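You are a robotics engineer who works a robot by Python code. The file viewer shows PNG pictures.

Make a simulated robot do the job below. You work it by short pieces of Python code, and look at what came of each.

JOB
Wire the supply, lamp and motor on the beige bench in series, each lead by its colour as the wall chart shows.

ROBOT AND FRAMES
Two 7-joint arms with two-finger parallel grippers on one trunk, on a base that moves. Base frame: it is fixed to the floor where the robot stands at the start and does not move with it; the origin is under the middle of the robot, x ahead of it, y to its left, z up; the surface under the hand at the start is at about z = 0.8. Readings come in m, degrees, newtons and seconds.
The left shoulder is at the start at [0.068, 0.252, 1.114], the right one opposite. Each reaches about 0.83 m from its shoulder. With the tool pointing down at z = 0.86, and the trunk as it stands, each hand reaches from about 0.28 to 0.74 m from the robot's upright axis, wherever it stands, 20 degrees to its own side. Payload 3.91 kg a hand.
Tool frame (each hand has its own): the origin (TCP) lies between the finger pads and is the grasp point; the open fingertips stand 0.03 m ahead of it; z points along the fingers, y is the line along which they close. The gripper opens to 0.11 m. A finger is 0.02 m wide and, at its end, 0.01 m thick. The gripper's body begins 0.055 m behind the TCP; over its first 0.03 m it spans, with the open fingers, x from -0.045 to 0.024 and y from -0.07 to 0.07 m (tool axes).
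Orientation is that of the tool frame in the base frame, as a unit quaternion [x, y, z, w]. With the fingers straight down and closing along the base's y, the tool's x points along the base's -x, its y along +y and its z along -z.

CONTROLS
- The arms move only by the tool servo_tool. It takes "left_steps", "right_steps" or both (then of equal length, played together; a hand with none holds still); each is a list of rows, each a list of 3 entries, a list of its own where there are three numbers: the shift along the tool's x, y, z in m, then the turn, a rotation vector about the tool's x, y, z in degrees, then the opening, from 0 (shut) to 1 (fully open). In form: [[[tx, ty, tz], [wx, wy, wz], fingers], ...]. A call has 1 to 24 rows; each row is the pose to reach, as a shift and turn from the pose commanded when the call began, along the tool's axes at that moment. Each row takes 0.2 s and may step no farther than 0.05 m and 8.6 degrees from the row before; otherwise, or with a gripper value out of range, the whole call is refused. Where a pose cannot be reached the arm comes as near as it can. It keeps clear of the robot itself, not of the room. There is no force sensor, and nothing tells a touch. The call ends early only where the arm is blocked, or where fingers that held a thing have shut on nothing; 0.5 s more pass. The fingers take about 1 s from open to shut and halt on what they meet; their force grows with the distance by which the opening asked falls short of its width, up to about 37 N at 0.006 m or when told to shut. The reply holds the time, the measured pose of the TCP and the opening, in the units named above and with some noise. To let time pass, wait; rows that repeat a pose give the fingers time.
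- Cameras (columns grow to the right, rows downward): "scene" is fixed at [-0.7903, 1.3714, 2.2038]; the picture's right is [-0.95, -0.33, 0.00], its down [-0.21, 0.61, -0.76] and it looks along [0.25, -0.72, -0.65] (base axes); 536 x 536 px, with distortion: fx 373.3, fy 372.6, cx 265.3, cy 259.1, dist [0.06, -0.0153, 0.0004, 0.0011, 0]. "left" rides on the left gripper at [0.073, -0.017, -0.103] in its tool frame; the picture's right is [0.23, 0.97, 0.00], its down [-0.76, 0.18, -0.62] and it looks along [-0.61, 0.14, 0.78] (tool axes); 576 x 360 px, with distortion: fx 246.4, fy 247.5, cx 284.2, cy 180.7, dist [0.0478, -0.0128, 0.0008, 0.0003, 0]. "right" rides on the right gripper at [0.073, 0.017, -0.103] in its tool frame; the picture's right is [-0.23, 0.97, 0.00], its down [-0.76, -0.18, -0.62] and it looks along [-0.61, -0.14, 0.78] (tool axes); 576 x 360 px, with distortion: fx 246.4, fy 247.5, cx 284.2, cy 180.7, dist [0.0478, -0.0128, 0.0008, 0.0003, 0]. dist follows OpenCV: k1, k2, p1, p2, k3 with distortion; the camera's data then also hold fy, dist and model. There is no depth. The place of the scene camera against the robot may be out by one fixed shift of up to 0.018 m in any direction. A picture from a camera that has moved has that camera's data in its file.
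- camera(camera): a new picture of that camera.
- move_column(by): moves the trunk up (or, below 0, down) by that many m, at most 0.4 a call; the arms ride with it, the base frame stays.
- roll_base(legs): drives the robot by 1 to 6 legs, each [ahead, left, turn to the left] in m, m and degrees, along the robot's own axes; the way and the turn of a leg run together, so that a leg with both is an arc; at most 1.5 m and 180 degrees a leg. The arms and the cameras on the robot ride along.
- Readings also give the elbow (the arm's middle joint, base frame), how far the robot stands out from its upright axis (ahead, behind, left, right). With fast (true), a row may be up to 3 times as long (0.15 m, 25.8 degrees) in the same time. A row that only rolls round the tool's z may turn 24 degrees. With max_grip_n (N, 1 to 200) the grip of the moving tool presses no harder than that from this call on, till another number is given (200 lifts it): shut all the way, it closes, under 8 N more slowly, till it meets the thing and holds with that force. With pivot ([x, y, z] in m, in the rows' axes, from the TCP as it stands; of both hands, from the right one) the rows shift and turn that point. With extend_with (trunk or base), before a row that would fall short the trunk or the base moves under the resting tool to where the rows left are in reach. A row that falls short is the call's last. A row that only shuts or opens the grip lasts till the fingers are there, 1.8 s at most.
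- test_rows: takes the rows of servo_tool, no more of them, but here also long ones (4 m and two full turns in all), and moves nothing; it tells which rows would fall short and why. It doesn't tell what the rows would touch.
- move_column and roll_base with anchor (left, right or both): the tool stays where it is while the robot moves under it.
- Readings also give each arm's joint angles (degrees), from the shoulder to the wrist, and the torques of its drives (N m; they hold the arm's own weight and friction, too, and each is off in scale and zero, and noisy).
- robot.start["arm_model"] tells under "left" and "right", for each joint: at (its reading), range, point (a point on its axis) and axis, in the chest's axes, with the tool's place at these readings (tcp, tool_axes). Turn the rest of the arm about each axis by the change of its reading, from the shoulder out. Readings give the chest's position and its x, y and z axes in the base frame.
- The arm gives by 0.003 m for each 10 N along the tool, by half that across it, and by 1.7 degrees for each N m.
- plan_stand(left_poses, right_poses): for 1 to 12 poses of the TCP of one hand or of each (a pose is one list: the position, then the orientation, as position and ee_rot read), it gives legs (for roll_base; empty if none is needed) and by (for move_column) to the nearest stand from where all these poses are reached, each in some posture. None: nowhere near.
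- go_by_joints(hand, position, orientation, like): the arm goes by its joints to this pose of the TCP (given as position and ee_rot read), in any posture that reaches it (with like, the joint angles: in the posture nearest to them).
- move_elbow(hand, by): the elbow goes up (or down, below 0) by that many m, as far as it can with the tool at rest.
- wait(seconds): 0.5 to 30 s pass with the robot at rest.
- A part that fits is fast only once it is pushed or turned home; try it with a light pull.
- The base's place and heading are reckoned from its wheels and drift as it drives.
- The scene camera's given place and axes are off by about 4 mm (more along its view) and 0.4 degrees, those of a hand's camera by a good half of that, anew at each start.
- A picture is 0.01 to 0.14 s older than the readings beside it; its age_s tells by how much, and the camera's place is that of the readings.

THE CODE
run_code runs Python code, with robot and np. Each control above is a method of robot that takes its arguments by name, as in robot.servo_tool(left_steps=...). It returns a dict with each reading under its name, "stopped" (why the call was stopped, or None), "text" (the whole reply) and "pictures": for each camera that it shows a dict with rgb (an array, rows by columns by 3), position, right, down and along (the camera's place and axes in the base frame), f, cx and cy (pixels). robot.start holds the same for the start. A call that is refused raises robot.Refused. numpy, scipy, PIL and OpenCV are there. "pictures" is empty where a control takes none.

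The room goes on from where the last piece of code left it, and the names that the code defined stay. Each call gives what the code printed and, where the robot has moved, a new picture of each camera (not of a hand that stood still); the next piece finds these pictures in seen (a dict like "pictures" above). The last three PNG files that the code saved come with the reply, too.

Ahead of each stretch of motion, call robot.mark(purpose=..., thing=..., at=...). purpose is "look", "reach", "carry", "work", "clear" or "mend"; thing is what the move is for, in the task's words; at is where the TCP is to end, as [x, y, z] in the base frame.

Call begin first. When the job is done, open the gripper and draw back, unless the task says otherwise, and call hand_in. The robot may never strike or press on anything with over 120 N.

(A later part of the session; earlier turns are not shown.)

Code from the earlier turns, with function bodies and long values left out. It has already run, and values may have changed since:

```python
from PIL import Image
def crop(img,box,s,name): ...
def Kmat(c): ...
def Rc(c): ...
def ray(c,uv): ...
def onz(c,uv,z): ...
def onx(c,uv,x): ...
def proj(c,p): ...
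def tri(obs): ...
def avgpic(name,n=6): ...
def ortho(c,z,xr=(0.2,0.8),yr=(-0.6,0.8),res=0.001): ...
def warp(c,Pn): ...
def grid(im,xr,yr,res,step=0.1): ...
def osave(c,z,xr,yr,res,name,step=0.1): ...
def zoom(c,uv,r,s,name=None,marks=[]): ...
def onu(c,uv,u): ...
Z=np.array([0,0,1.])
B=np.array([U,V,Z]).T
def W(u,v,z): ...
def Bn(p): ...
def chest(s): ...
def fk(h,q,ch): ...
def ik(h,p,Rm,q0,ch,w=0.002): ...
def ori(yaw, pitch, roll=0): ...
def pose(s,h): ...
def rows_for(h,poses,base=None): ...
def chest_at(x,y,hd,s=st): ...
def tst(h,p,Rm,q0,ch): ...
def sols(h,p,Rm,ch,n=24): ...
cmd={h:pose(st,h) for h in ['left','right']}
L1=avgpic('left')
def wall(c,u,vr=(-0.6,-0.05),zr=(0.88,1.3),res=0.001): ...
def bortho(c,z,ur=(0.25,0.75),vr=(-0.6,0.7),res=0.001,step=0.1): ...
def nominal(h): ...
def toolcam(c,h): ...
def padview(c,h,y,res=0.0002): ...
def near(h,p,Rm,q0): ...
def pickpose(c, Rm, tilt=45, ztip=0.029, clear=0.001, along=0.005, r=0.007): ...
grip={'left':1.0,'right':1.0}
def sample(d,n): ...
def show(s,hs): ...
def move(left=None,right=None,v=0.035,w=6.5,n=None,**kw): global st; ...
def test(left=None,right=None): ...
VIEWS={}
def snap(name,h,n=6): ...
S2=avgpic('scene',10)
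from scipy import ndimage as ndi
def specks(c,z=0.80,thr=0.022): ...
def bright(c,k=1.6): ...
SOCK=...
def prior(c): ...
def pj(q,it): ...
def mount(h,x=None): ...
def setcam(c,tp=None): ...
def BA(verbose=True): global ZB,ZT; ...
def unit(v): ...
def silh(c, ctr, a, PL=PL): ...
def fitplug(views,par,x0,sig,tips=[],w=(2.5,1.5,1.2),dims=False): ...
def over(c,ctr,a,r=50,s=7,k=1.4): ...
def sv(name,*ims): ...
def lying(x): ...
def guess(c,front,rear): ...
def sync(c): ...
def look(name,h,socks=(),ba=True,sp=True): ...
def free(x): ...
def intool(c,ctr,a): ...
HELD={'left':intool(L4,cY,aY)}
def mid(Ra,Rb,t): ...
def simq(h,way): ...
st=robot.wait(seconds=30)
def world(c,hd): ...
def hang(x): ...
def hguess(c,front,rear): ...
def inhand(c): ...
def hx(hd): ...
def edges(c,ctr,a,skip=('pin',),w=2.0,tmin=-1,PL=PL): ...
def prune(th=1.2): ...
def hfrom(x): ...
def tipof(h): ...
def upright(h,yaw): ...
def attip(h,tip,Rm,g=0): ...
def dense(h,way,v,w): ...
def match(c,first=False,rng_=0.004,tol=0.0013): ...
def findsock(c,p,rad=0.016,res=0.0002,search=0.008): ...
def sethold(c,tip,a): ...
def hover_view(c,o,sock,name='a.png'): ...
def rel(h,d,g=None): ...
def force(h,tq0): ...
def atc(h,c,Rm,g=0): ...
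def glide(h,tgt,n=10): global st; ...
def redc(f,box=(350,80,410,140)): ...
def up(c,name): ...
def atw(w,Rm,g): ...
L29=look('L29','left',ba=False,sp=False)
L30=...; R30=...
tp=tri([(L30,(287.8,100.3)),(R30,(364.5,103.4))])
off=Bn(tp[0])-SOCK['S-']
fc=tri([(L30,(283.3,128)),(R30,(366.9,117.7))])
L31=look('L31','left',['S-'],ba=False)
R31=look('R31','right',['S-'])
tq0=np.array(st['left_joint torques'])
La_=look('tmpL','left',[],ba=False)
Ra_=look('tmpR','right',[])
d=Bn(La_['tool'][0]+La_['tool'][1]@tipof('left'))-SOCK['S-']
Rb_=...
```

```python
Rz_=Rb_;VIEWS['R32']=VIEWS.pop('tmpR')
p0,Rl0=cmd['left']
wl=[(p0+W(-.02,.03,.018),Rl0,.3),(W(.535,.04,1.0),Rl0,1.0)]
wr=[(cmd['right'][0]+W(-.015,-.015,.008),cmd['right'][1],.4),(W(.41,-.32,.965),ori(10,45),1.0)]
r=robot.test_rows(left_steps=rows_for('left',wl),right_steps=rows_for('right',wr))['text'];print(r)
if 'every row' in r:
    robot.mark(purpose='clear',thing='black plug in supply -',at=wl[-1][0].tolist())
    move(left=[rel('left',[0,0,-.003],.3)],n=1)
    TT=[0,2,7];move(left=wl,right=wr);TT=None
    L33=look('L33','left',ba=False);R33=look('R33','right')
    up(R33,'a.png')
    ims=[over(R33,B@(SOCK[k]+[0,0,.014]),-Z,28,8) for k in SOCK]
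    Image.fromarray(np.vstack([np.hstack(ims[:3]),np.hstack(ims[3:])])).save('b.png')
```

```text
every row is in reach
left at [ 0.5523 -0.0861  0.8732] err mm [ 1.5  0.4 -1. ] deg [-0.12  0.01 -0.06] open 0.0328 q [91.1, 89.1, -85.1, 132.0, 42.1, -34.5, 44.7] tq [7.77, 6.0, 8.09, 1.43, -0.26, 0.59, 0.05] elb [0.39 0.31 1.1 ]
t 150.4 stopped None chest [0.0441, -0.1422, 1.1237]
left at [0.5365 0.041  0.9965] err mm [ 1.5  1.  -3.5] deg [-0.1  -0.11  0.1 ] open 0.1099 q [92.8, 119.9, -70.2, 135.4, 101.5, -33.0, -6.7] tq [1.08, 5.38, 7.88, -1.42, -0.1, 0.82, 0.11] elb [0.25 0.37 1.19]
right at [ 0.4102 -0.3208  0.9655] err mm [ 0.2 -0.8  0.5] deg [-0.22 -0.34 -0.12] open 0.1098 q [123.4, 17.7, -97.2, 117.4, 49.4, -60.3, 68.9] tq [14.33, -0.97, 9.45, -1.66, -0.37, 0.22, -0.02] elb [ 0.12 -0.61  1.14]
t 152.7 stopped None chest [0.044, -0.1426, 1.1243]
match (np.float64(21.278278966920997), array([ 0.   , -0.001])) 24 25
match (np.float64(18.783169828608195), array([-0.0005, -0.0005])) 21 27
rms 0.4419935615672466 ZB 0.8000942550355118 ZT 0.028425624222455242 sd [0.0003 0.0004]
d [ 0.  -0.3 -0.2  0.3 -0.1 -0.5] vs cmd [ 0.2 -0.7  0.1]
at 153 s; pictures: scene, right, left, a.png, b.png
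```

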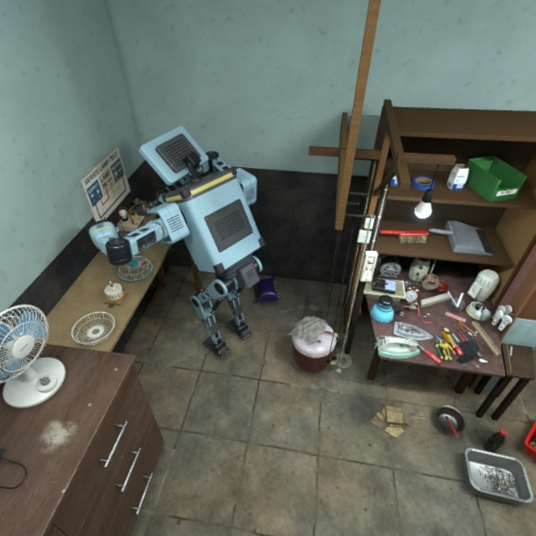

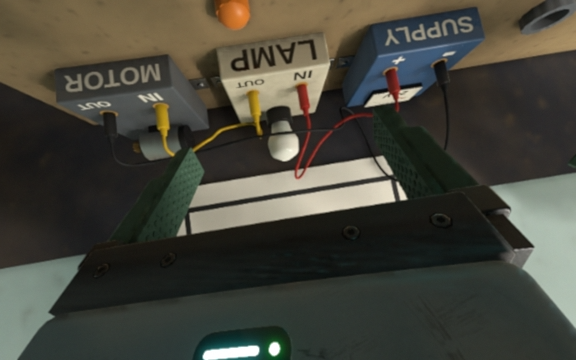

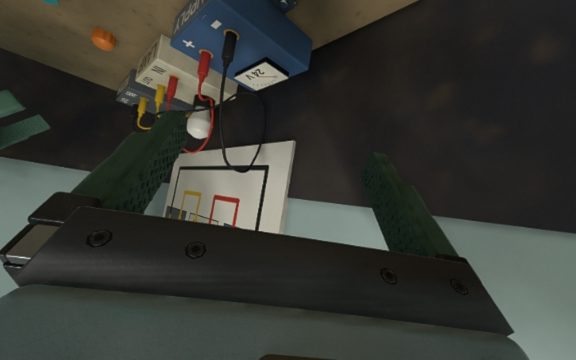

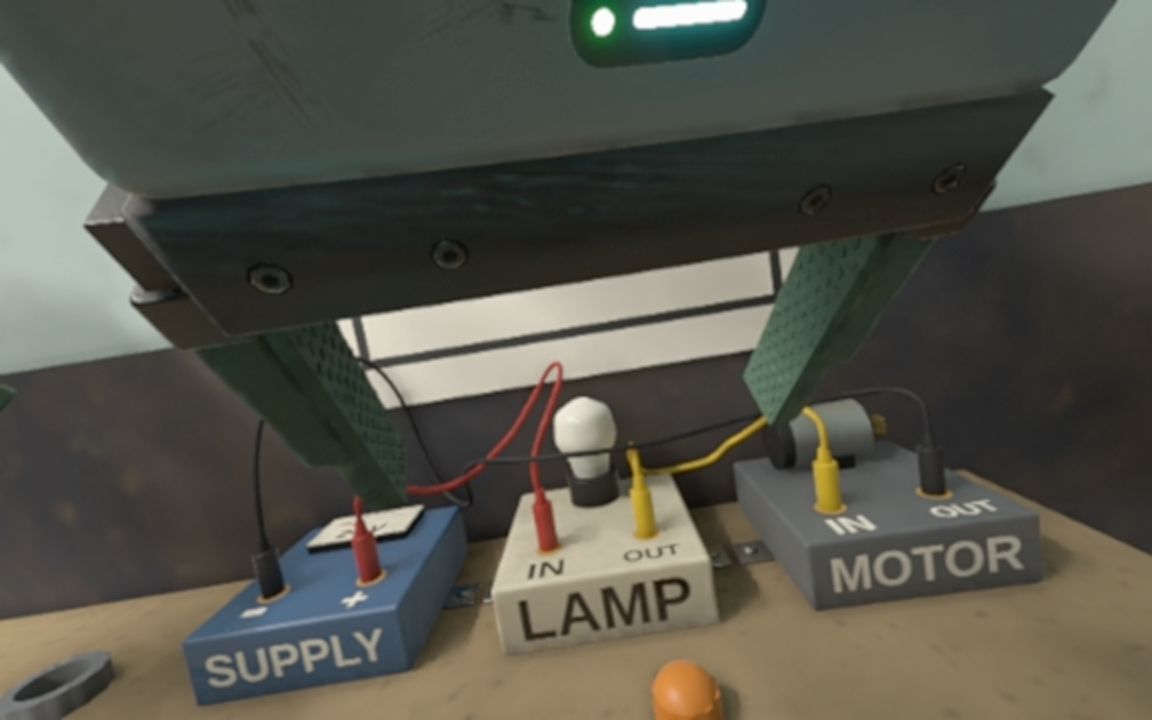

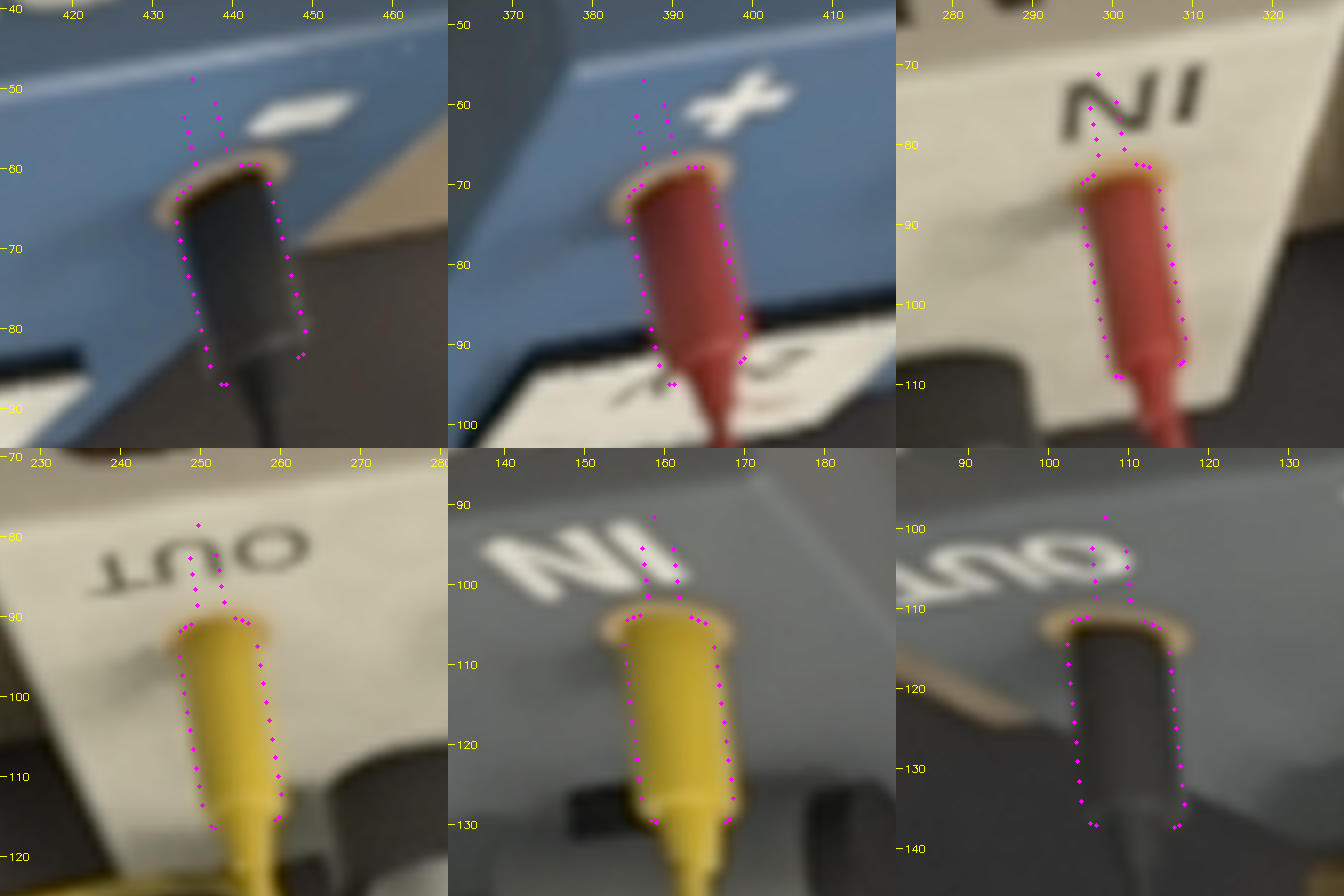

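```python
def side(c,k,res=0.0001):
    s_=B@SOCK[k];n=unit((np.array(c['position'])-s_)*[1,1,0]);b=np.cross(Z,n)
    zs=np.arange(.036,-.006,-res);ts=np.arange(-.01,.01,res)
    Zs,Ts=np.meshgrid(zs,ts,indexing='ij');dep=np.sqrt(np.maximum(.006**2-Ts**2,0))
    im=warp(bright(c,1.5),s_+Zs[...,None]*Z+Ts[...,None]*b+dep[...,None]*n)
    pr=im[:,75:125].astype(float).mean((1,2));i=40+np.argmax((ndi.gaussian_filter1d(pr,4)-ndi.gaussian_filter1d(pr,15))[40:120])
    for z in (0,.028): im[int(round((.036-z)/res)),::3]=(0,255,255)
    return im,round(zs[i]*1000,1)
rows=[]
for c in (R33,Rz_,L31):
    o=[side(c,k) for k in SOCK];print([x[1] for x in o]);rows.append(np.hstack([x[0] for x in o]))
Image.fromarray(np.vstack(rows)).save('a.png')
S6=avgpic('scene',6)
Image.fromarray(np.vstack([bortho(R33,.81,(.3,.7),(-.6,.3)),bortho(L1,.81,(.3,.7),(-.6,.3))])).save('b.png')
sv('c.png',zoom(S2,(120,270),80,4),zoom(S6,(120,270),80,4))
```

```text
[np.float64(27.6), np.float64(28.1), np.float64(28.9), np.float64(28.1), np.float64(28.0), np.float64(27.8)]
[np.float64(28.0), np.float64(28.2), np.float64(29.1), np.float64(28.1), np.float64(32.0), np.float64(32.0)]
[np.float64(26.7), np.float64(27.4), np.float64(28.8), np.float64(27.8), np.float64(27.6), np.float64(26.7)]
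at 153 s; pictures: a.png, b.png, c.png
```

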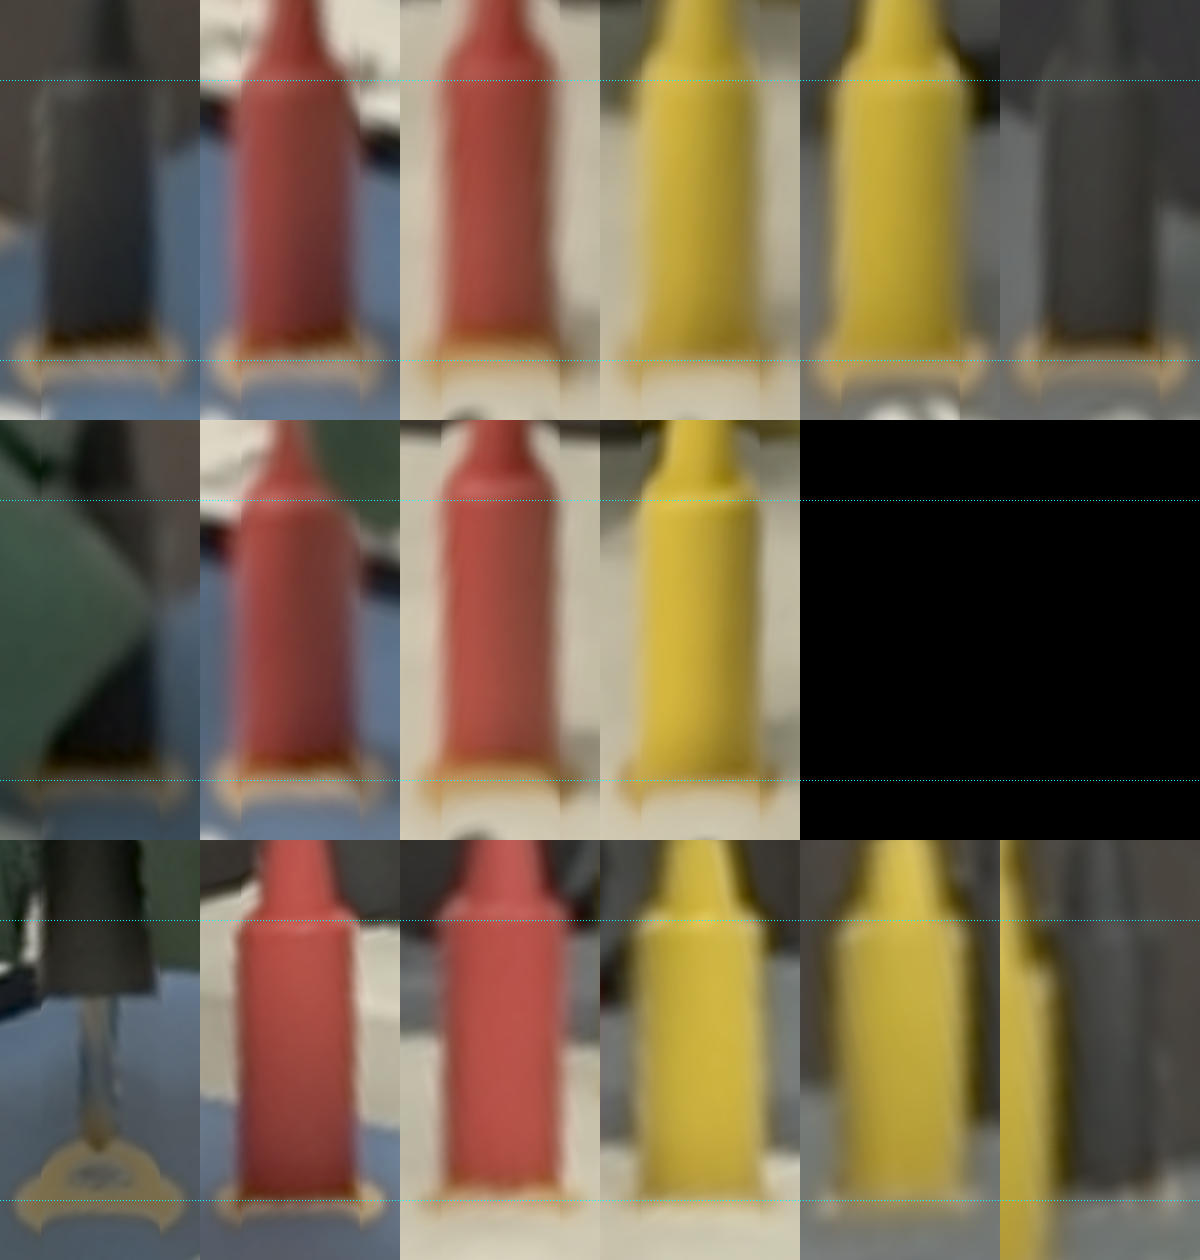

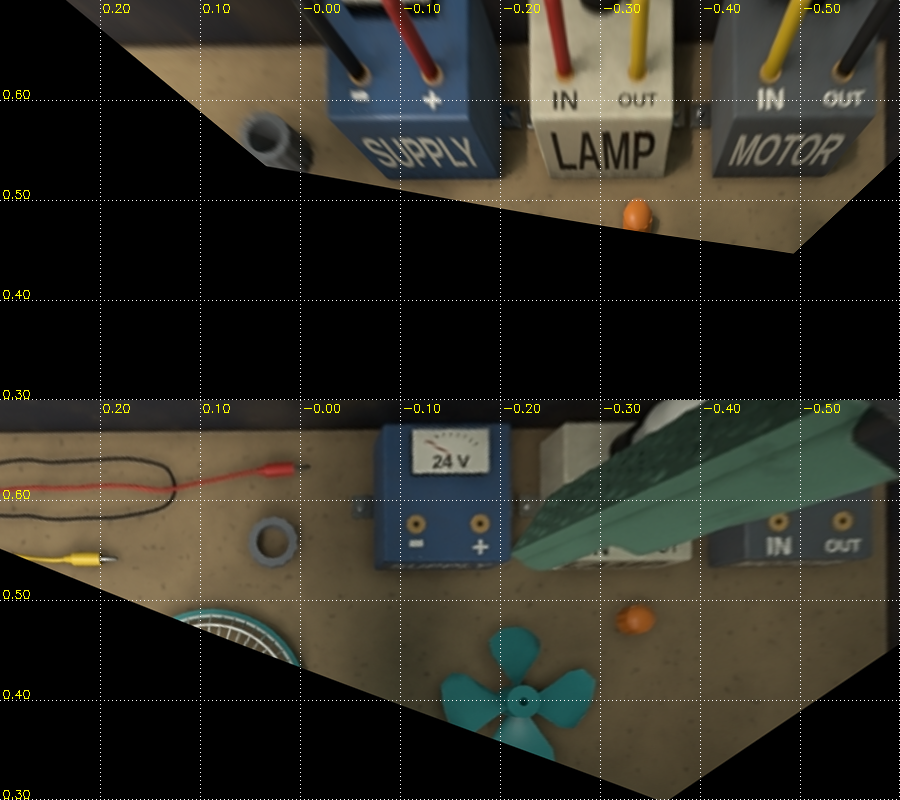

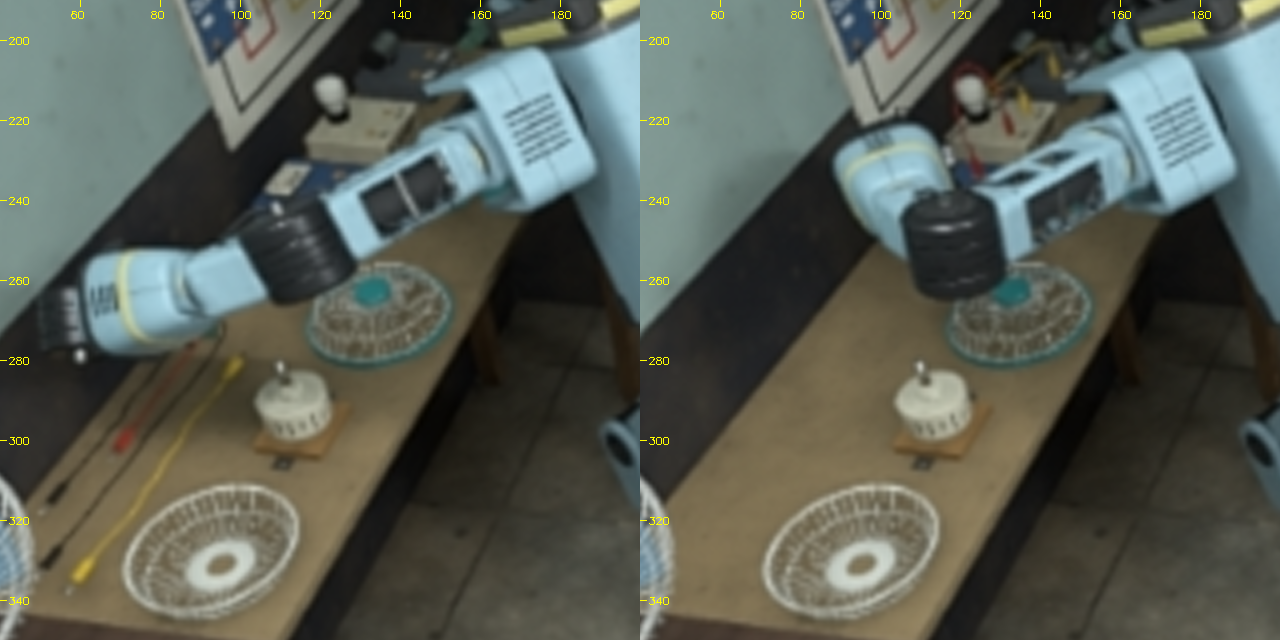

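```python
sync(R33)
RrI=upright('right',4)
tg=attip('right',SOCK['LI']+[0,0,-.0168],RrI,.24)
robot.mark(purpose='mend',thing='red plug in lamp IN',at=tg[0].tolist())
TT=[0,5,8]
move(right=[(tg[0]+W(-.04,-.003,.014),RrI,.26),tg]);TT=None
R34=look('R34','right',ba=False);L34=look('L34','left')
print('model',Bn(R34['tool'][0]+R34['tool'][1]@tipof('right'))-SOCK['LI'])
sv('a.png',over(R34,*world(R34,HELD['right']),60,6),over(L34,*world(R34,HELD['right']),36,10))
```

```text
right at [ 0.5521 -0.2776  0.8734] err mm [-0.5 -1.6 -0. ] deg [0.03 0.2  0.18] open 0.0265 q [111.9, -5.5, -101.6, 78.1, 40.9, -50.5, 67.3] tq [15.45, -1.72, 9.38, 0.28, -0.43, 0.28, 0.02] elb [ 0.2  -0.5   1.07]
t 155.2 stopped None chest [0.0442, -0.1414, 1.1217]
match (np.float64(2.5823537738591478), array([0.0005, 0.0005])) 3 7
match (np.float64(18.55565051741109), array([ 0.    , -0.0015])) 21 21
rms 0.44014860390430166 ZB 0.8000601890161094 ZT 0.02844557049544737 sd [0.0002 0.0004]
d [ 0.2 -0.2  0.5 -0.2 -0.1 -0.3] vs cmd [ 2.3  0.6 -3.1]
model [-0.0008 -0.0006 -0.0179]
at 155 s; pictures: scene, right, a.png
```

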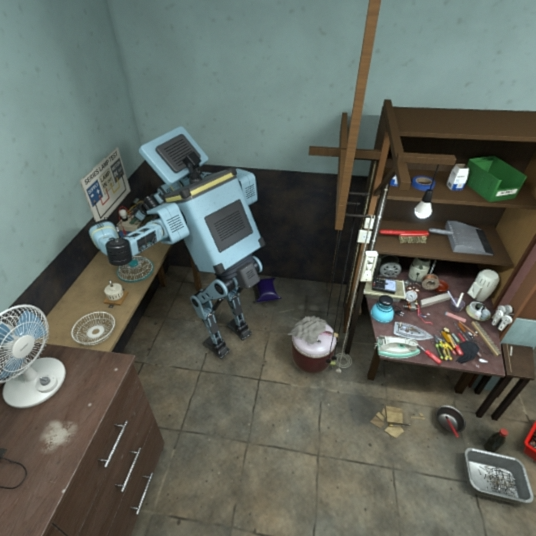

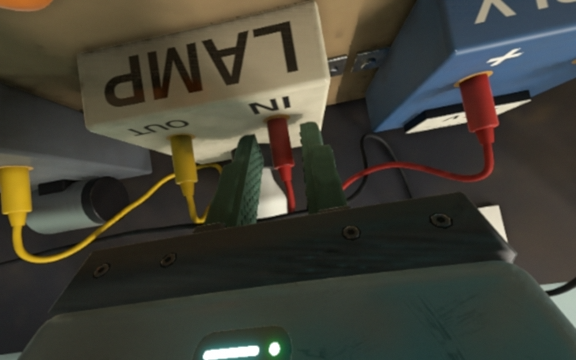

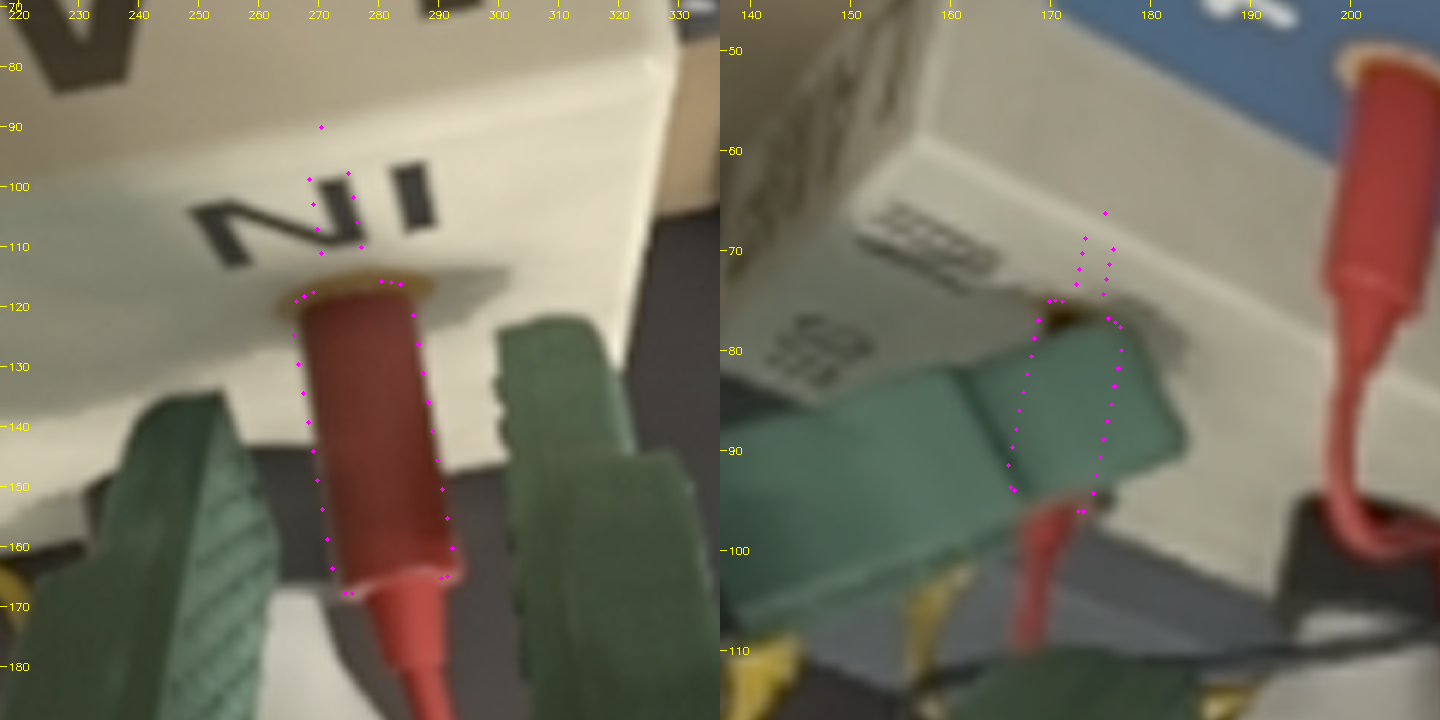

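```python
move(right=[rel('right',[0,.0006,0],0)],n=1)
tq0=np.array(st['right_joint torques'])
move(right=[rel('right',[0,0,-.012])],n=4);print('F',force('right',tq0))
Ra_=look('tmpR','right',[],ba=False,sp=False);La_=look('tmpL','left',[])
hover_view(R34,Ra_,'LI')
print('model',Bn(Ra_['tool'][0]+Ra_['tool'][1]@tipof('right'))-SOCK['LI'])
up(La_,'b.png')
```

```text
right at [ 0.5521 -0.2771  0.8737] err mm [-0.5 -1.7  0.3] deg [0.03 0.15 0.17] open 0.0105 q [111.9, -5.5, -101.6, 78.1, 40.9, -50.5, 67.3] tq [14.91, -1.05, 9.03, -0.68, -0.38, 0.09, -0.02] elb [ 0.2  -0.5   1.07]
t 155.7 stopped None chest [0.0442, -0.1413, 1.1217]
right at [ 0.5524 -0.2764  0.8726] err mm [-0.2 -1.1 11.2] deg [-0.07 -0.47  0.06] open 0.0104 q [111.2, -5.5, -101.5, 77.8, 39.8, -50.2, 67.5] tq [7.12, -0.64, 1.88, -0.87, 0.8, -0.84, 0.08] elb [ 0.2  -0.5   1.06]
t 156.7 stopped None chest [0.0424, -0.143, 1.1226]
F [  1.6   0.6 -17.2]
match (np.float64(19.678983557238507), array([0.001, 0.002])) 23 23
rms 0.4405429862160349 ZB 0.8000686039148587 ZT 0.028406326601565245 sd [0.0002 0.0004]
d [ 0.5  0.5 -0.4  0.4 -0.2  0.9] vs cmd [ 0.7  0.8 -2.2]
model [-0.0002 -0.0004 -0.0186]
at 157 s; pictures: scene, right, a.png, b.png
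```

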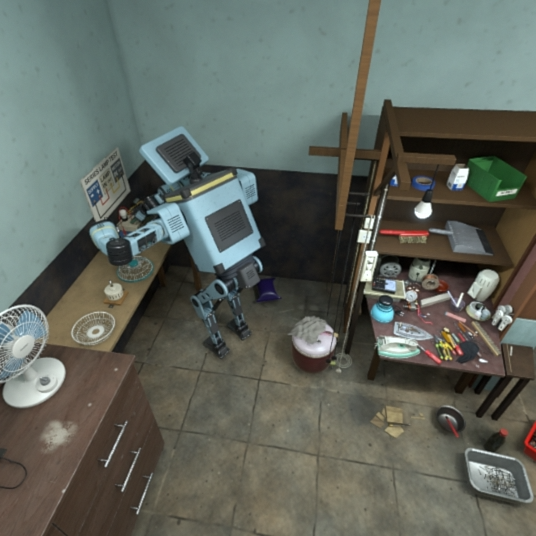

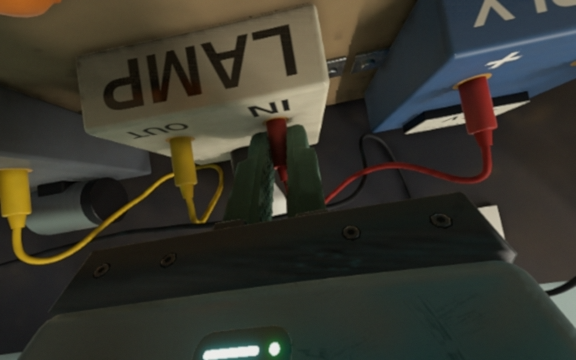

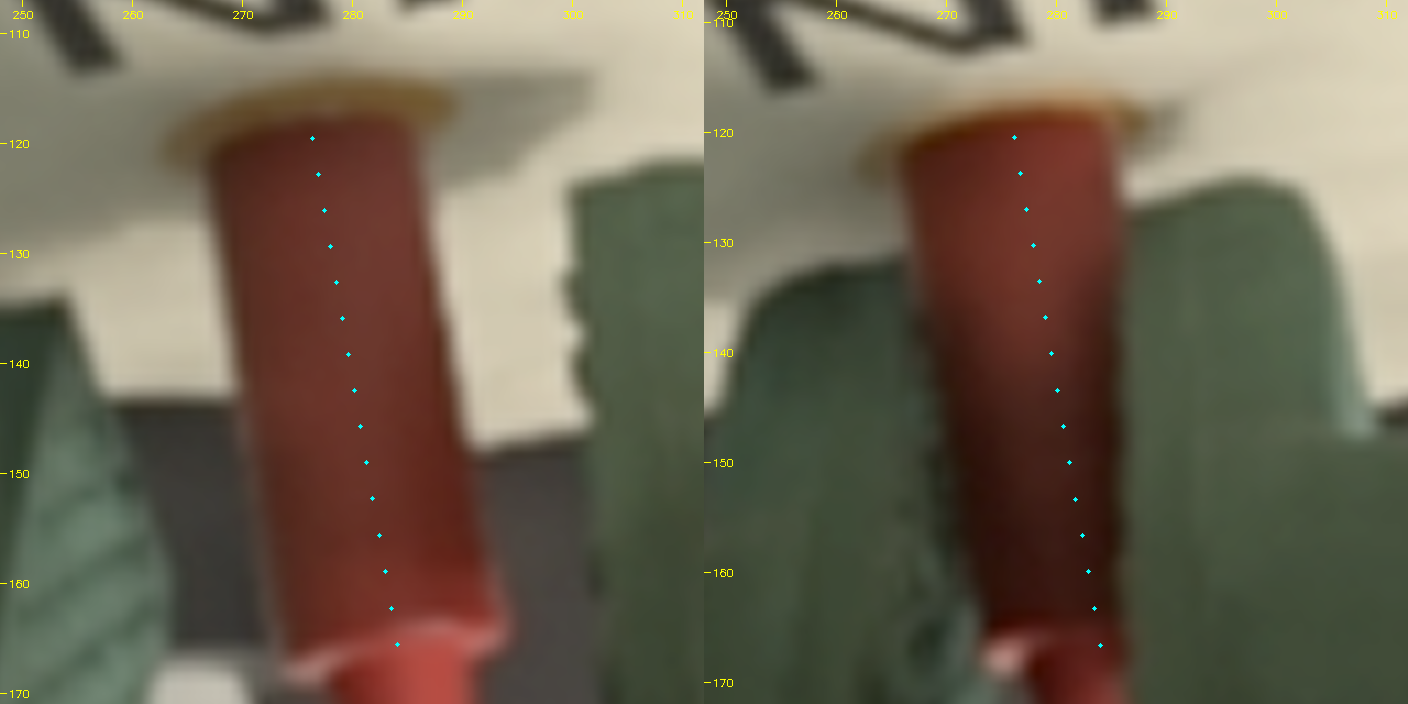

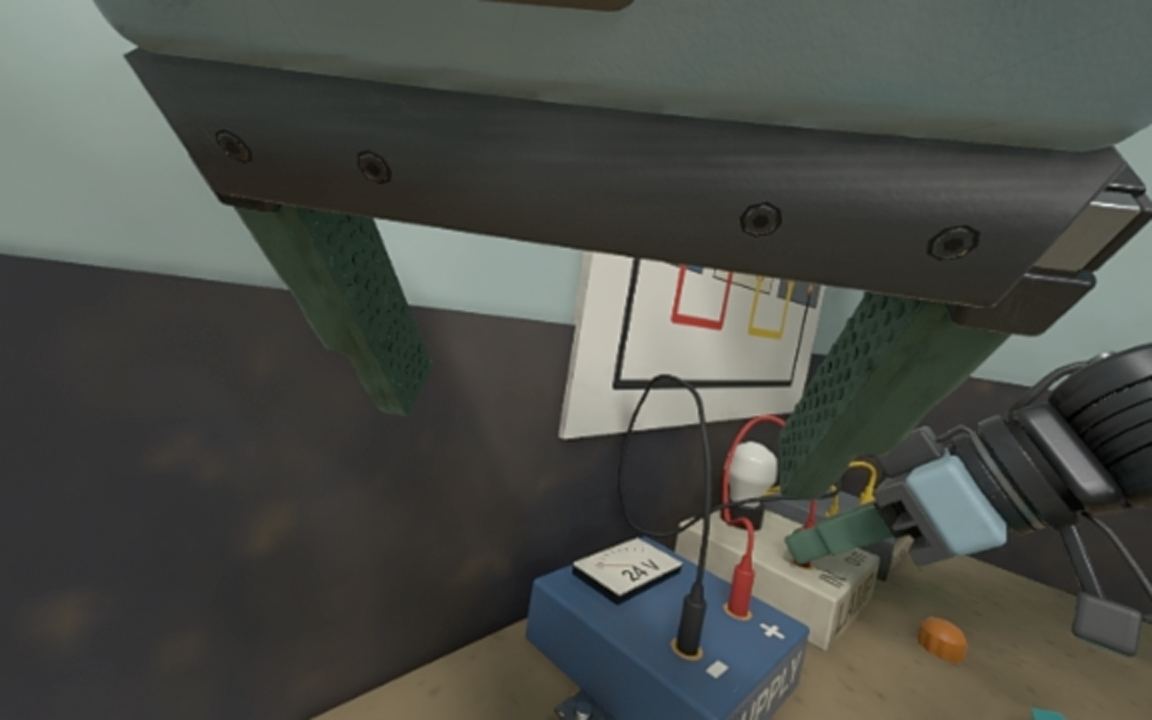

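```python
pe=W(.40,-.32,.975)
robot.mark(purpose='clear',thing='red plug in lamp IN',at=pe.tolist())
ps=[rel('right',[0,0,.005],0),rel('right',[0,0,.009],0),rel('right',[0,0,.009],.27)]
st=robot.servo_tool(right_steps=rows_for('right',ps));cmd['right']=ps[-1][:2];grip['right']=.27;show(st,['right'])
if st['right_opening']>.025:
    TT=[0,2.5,7.5];move(right=[rel('right',[-.04,-.003,.014]),(pe,ori(10,45),1.0)]);TT=None
    L35=look('L35','left',ba=False);R35=look('R35','right')
    o=[side(R35,k) for k in SOCK];print([x[1] for x in o]);sv('b.png',*[x[0] for x in o])
    up(R35,'a.png')
    Image.fromarray(np.hstack([bortho(c,.815,(.3,.6),(-.45,-.05),.0007) for c in (L1,L35)])).save('c.png')
```

```text
right at [ 0.5526 -0.2756  0.8699] err mm [ 0.  -0.3 -0.5] deg [0.03 0.15 0.17] open 0.0297 q [111.3, -5.7, -101.4, 77.5, 40.6, -50.4, 66.9] tq [15.88, -2.87, 9.18, 0.23, -0.39, 0.17, 0.02] elb [ 0.2  -0.5   1.07]
t 157.7 stopped None chest [0.0443, -0.1429, 1.122]
right at [ 0.3989 -0.3188  0.9753] err mm [-1.1  1.2  0.3] deg [ 0.15 -0.19  0.24] open 0.1096 q [124.8, 18.5, -96.3, 119.8, 50.7, -62.0, 70.1] tq [13.53, -0.95, 9.31, -1.74, -0.37, 0.18, -0.04] elb [ 0.12 -0.61  1.14]
t 160.2 stopped None chest [0.0448, -0.1423, 1.1224]
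match (np.float64(20.475427652676448), array([0.0005, 0.002 ])) 23 23
match (np.float64(18.460643906037646), array([-0.0005,  0.0005])) 21 27
rms 0.4385010630856412 ZB 0.800114308209729 ZT 0.0283824972576958 sd [0.0002 0.0004]
d [ 0.2  0.1 -0.5 -0.1 -0.1  0.6] vs cmd [ 0.1  0.5 -0.9]
[np.float64(27.6), np.float64(27.8), np.float64(27.6), np.float64(28.1), np.float64(27.7), np.float64(27.5)]
at 160 s; pictures: scene, right, b.png, a.png, c.png
```

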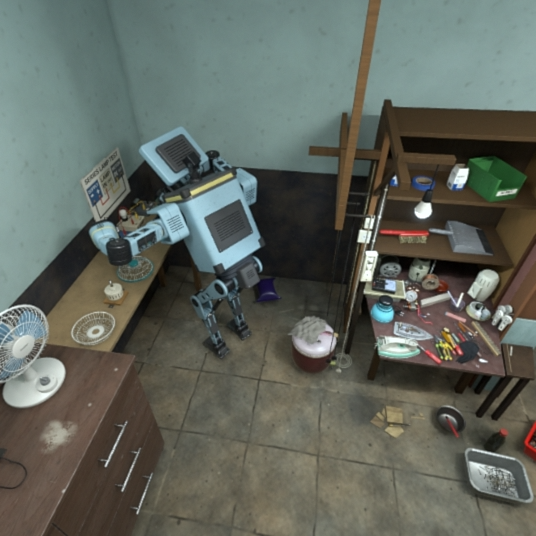

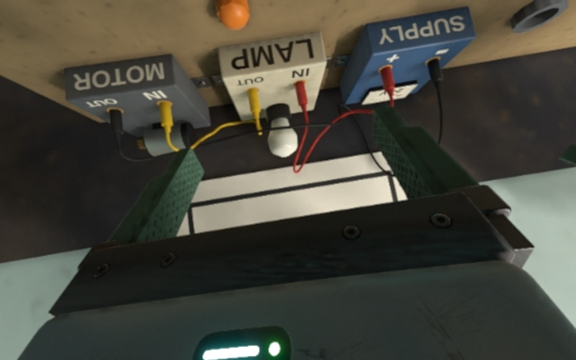

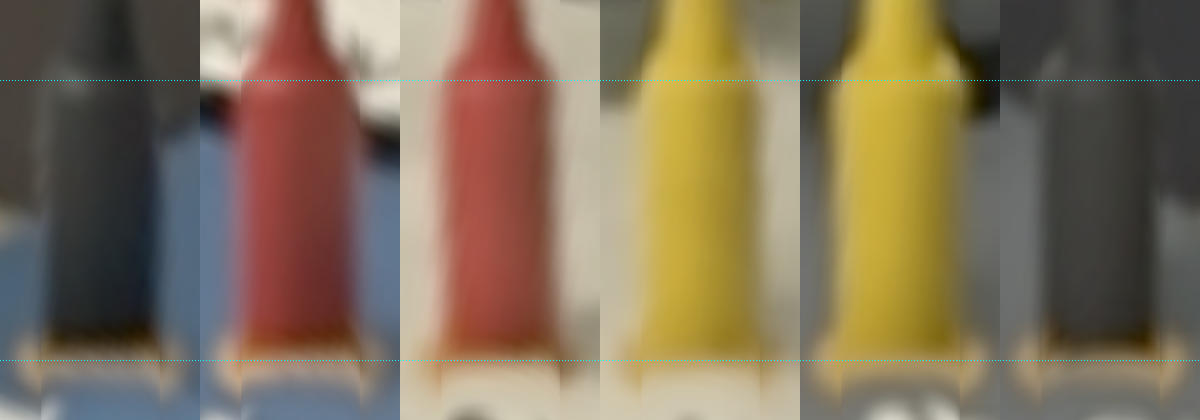

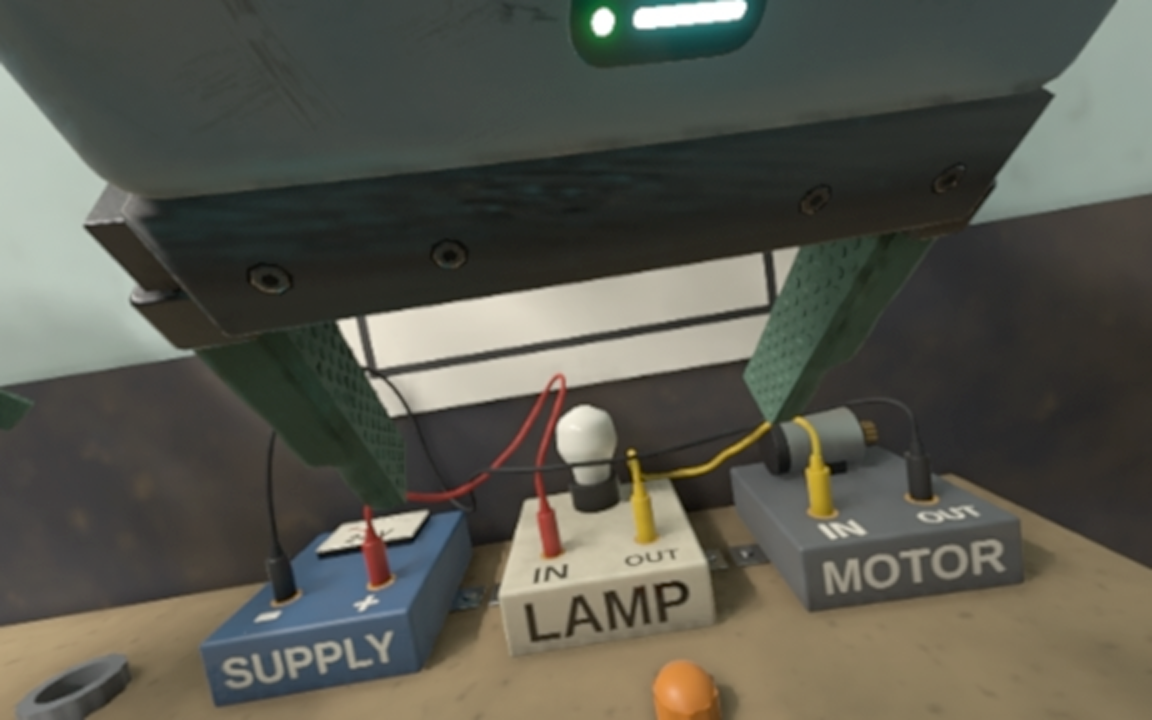

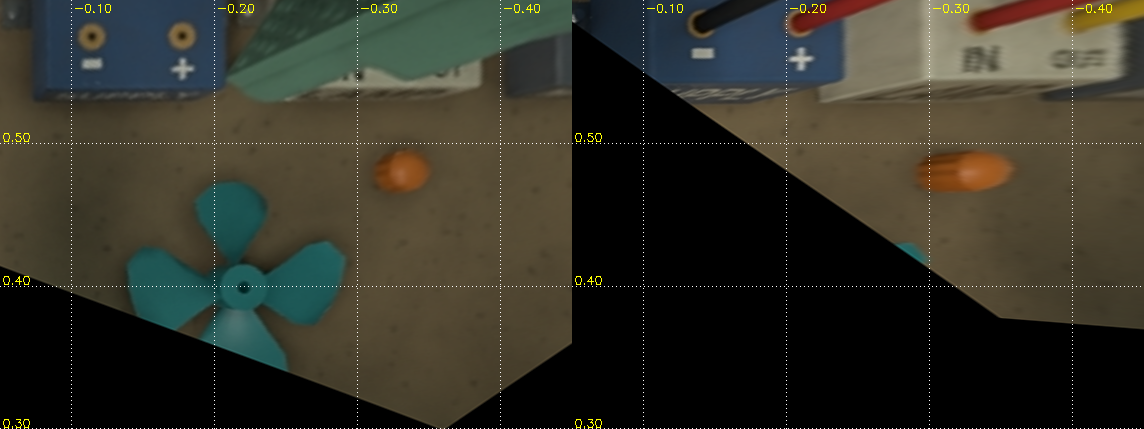

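Request:
hand_in()

```text
Handed in.
```

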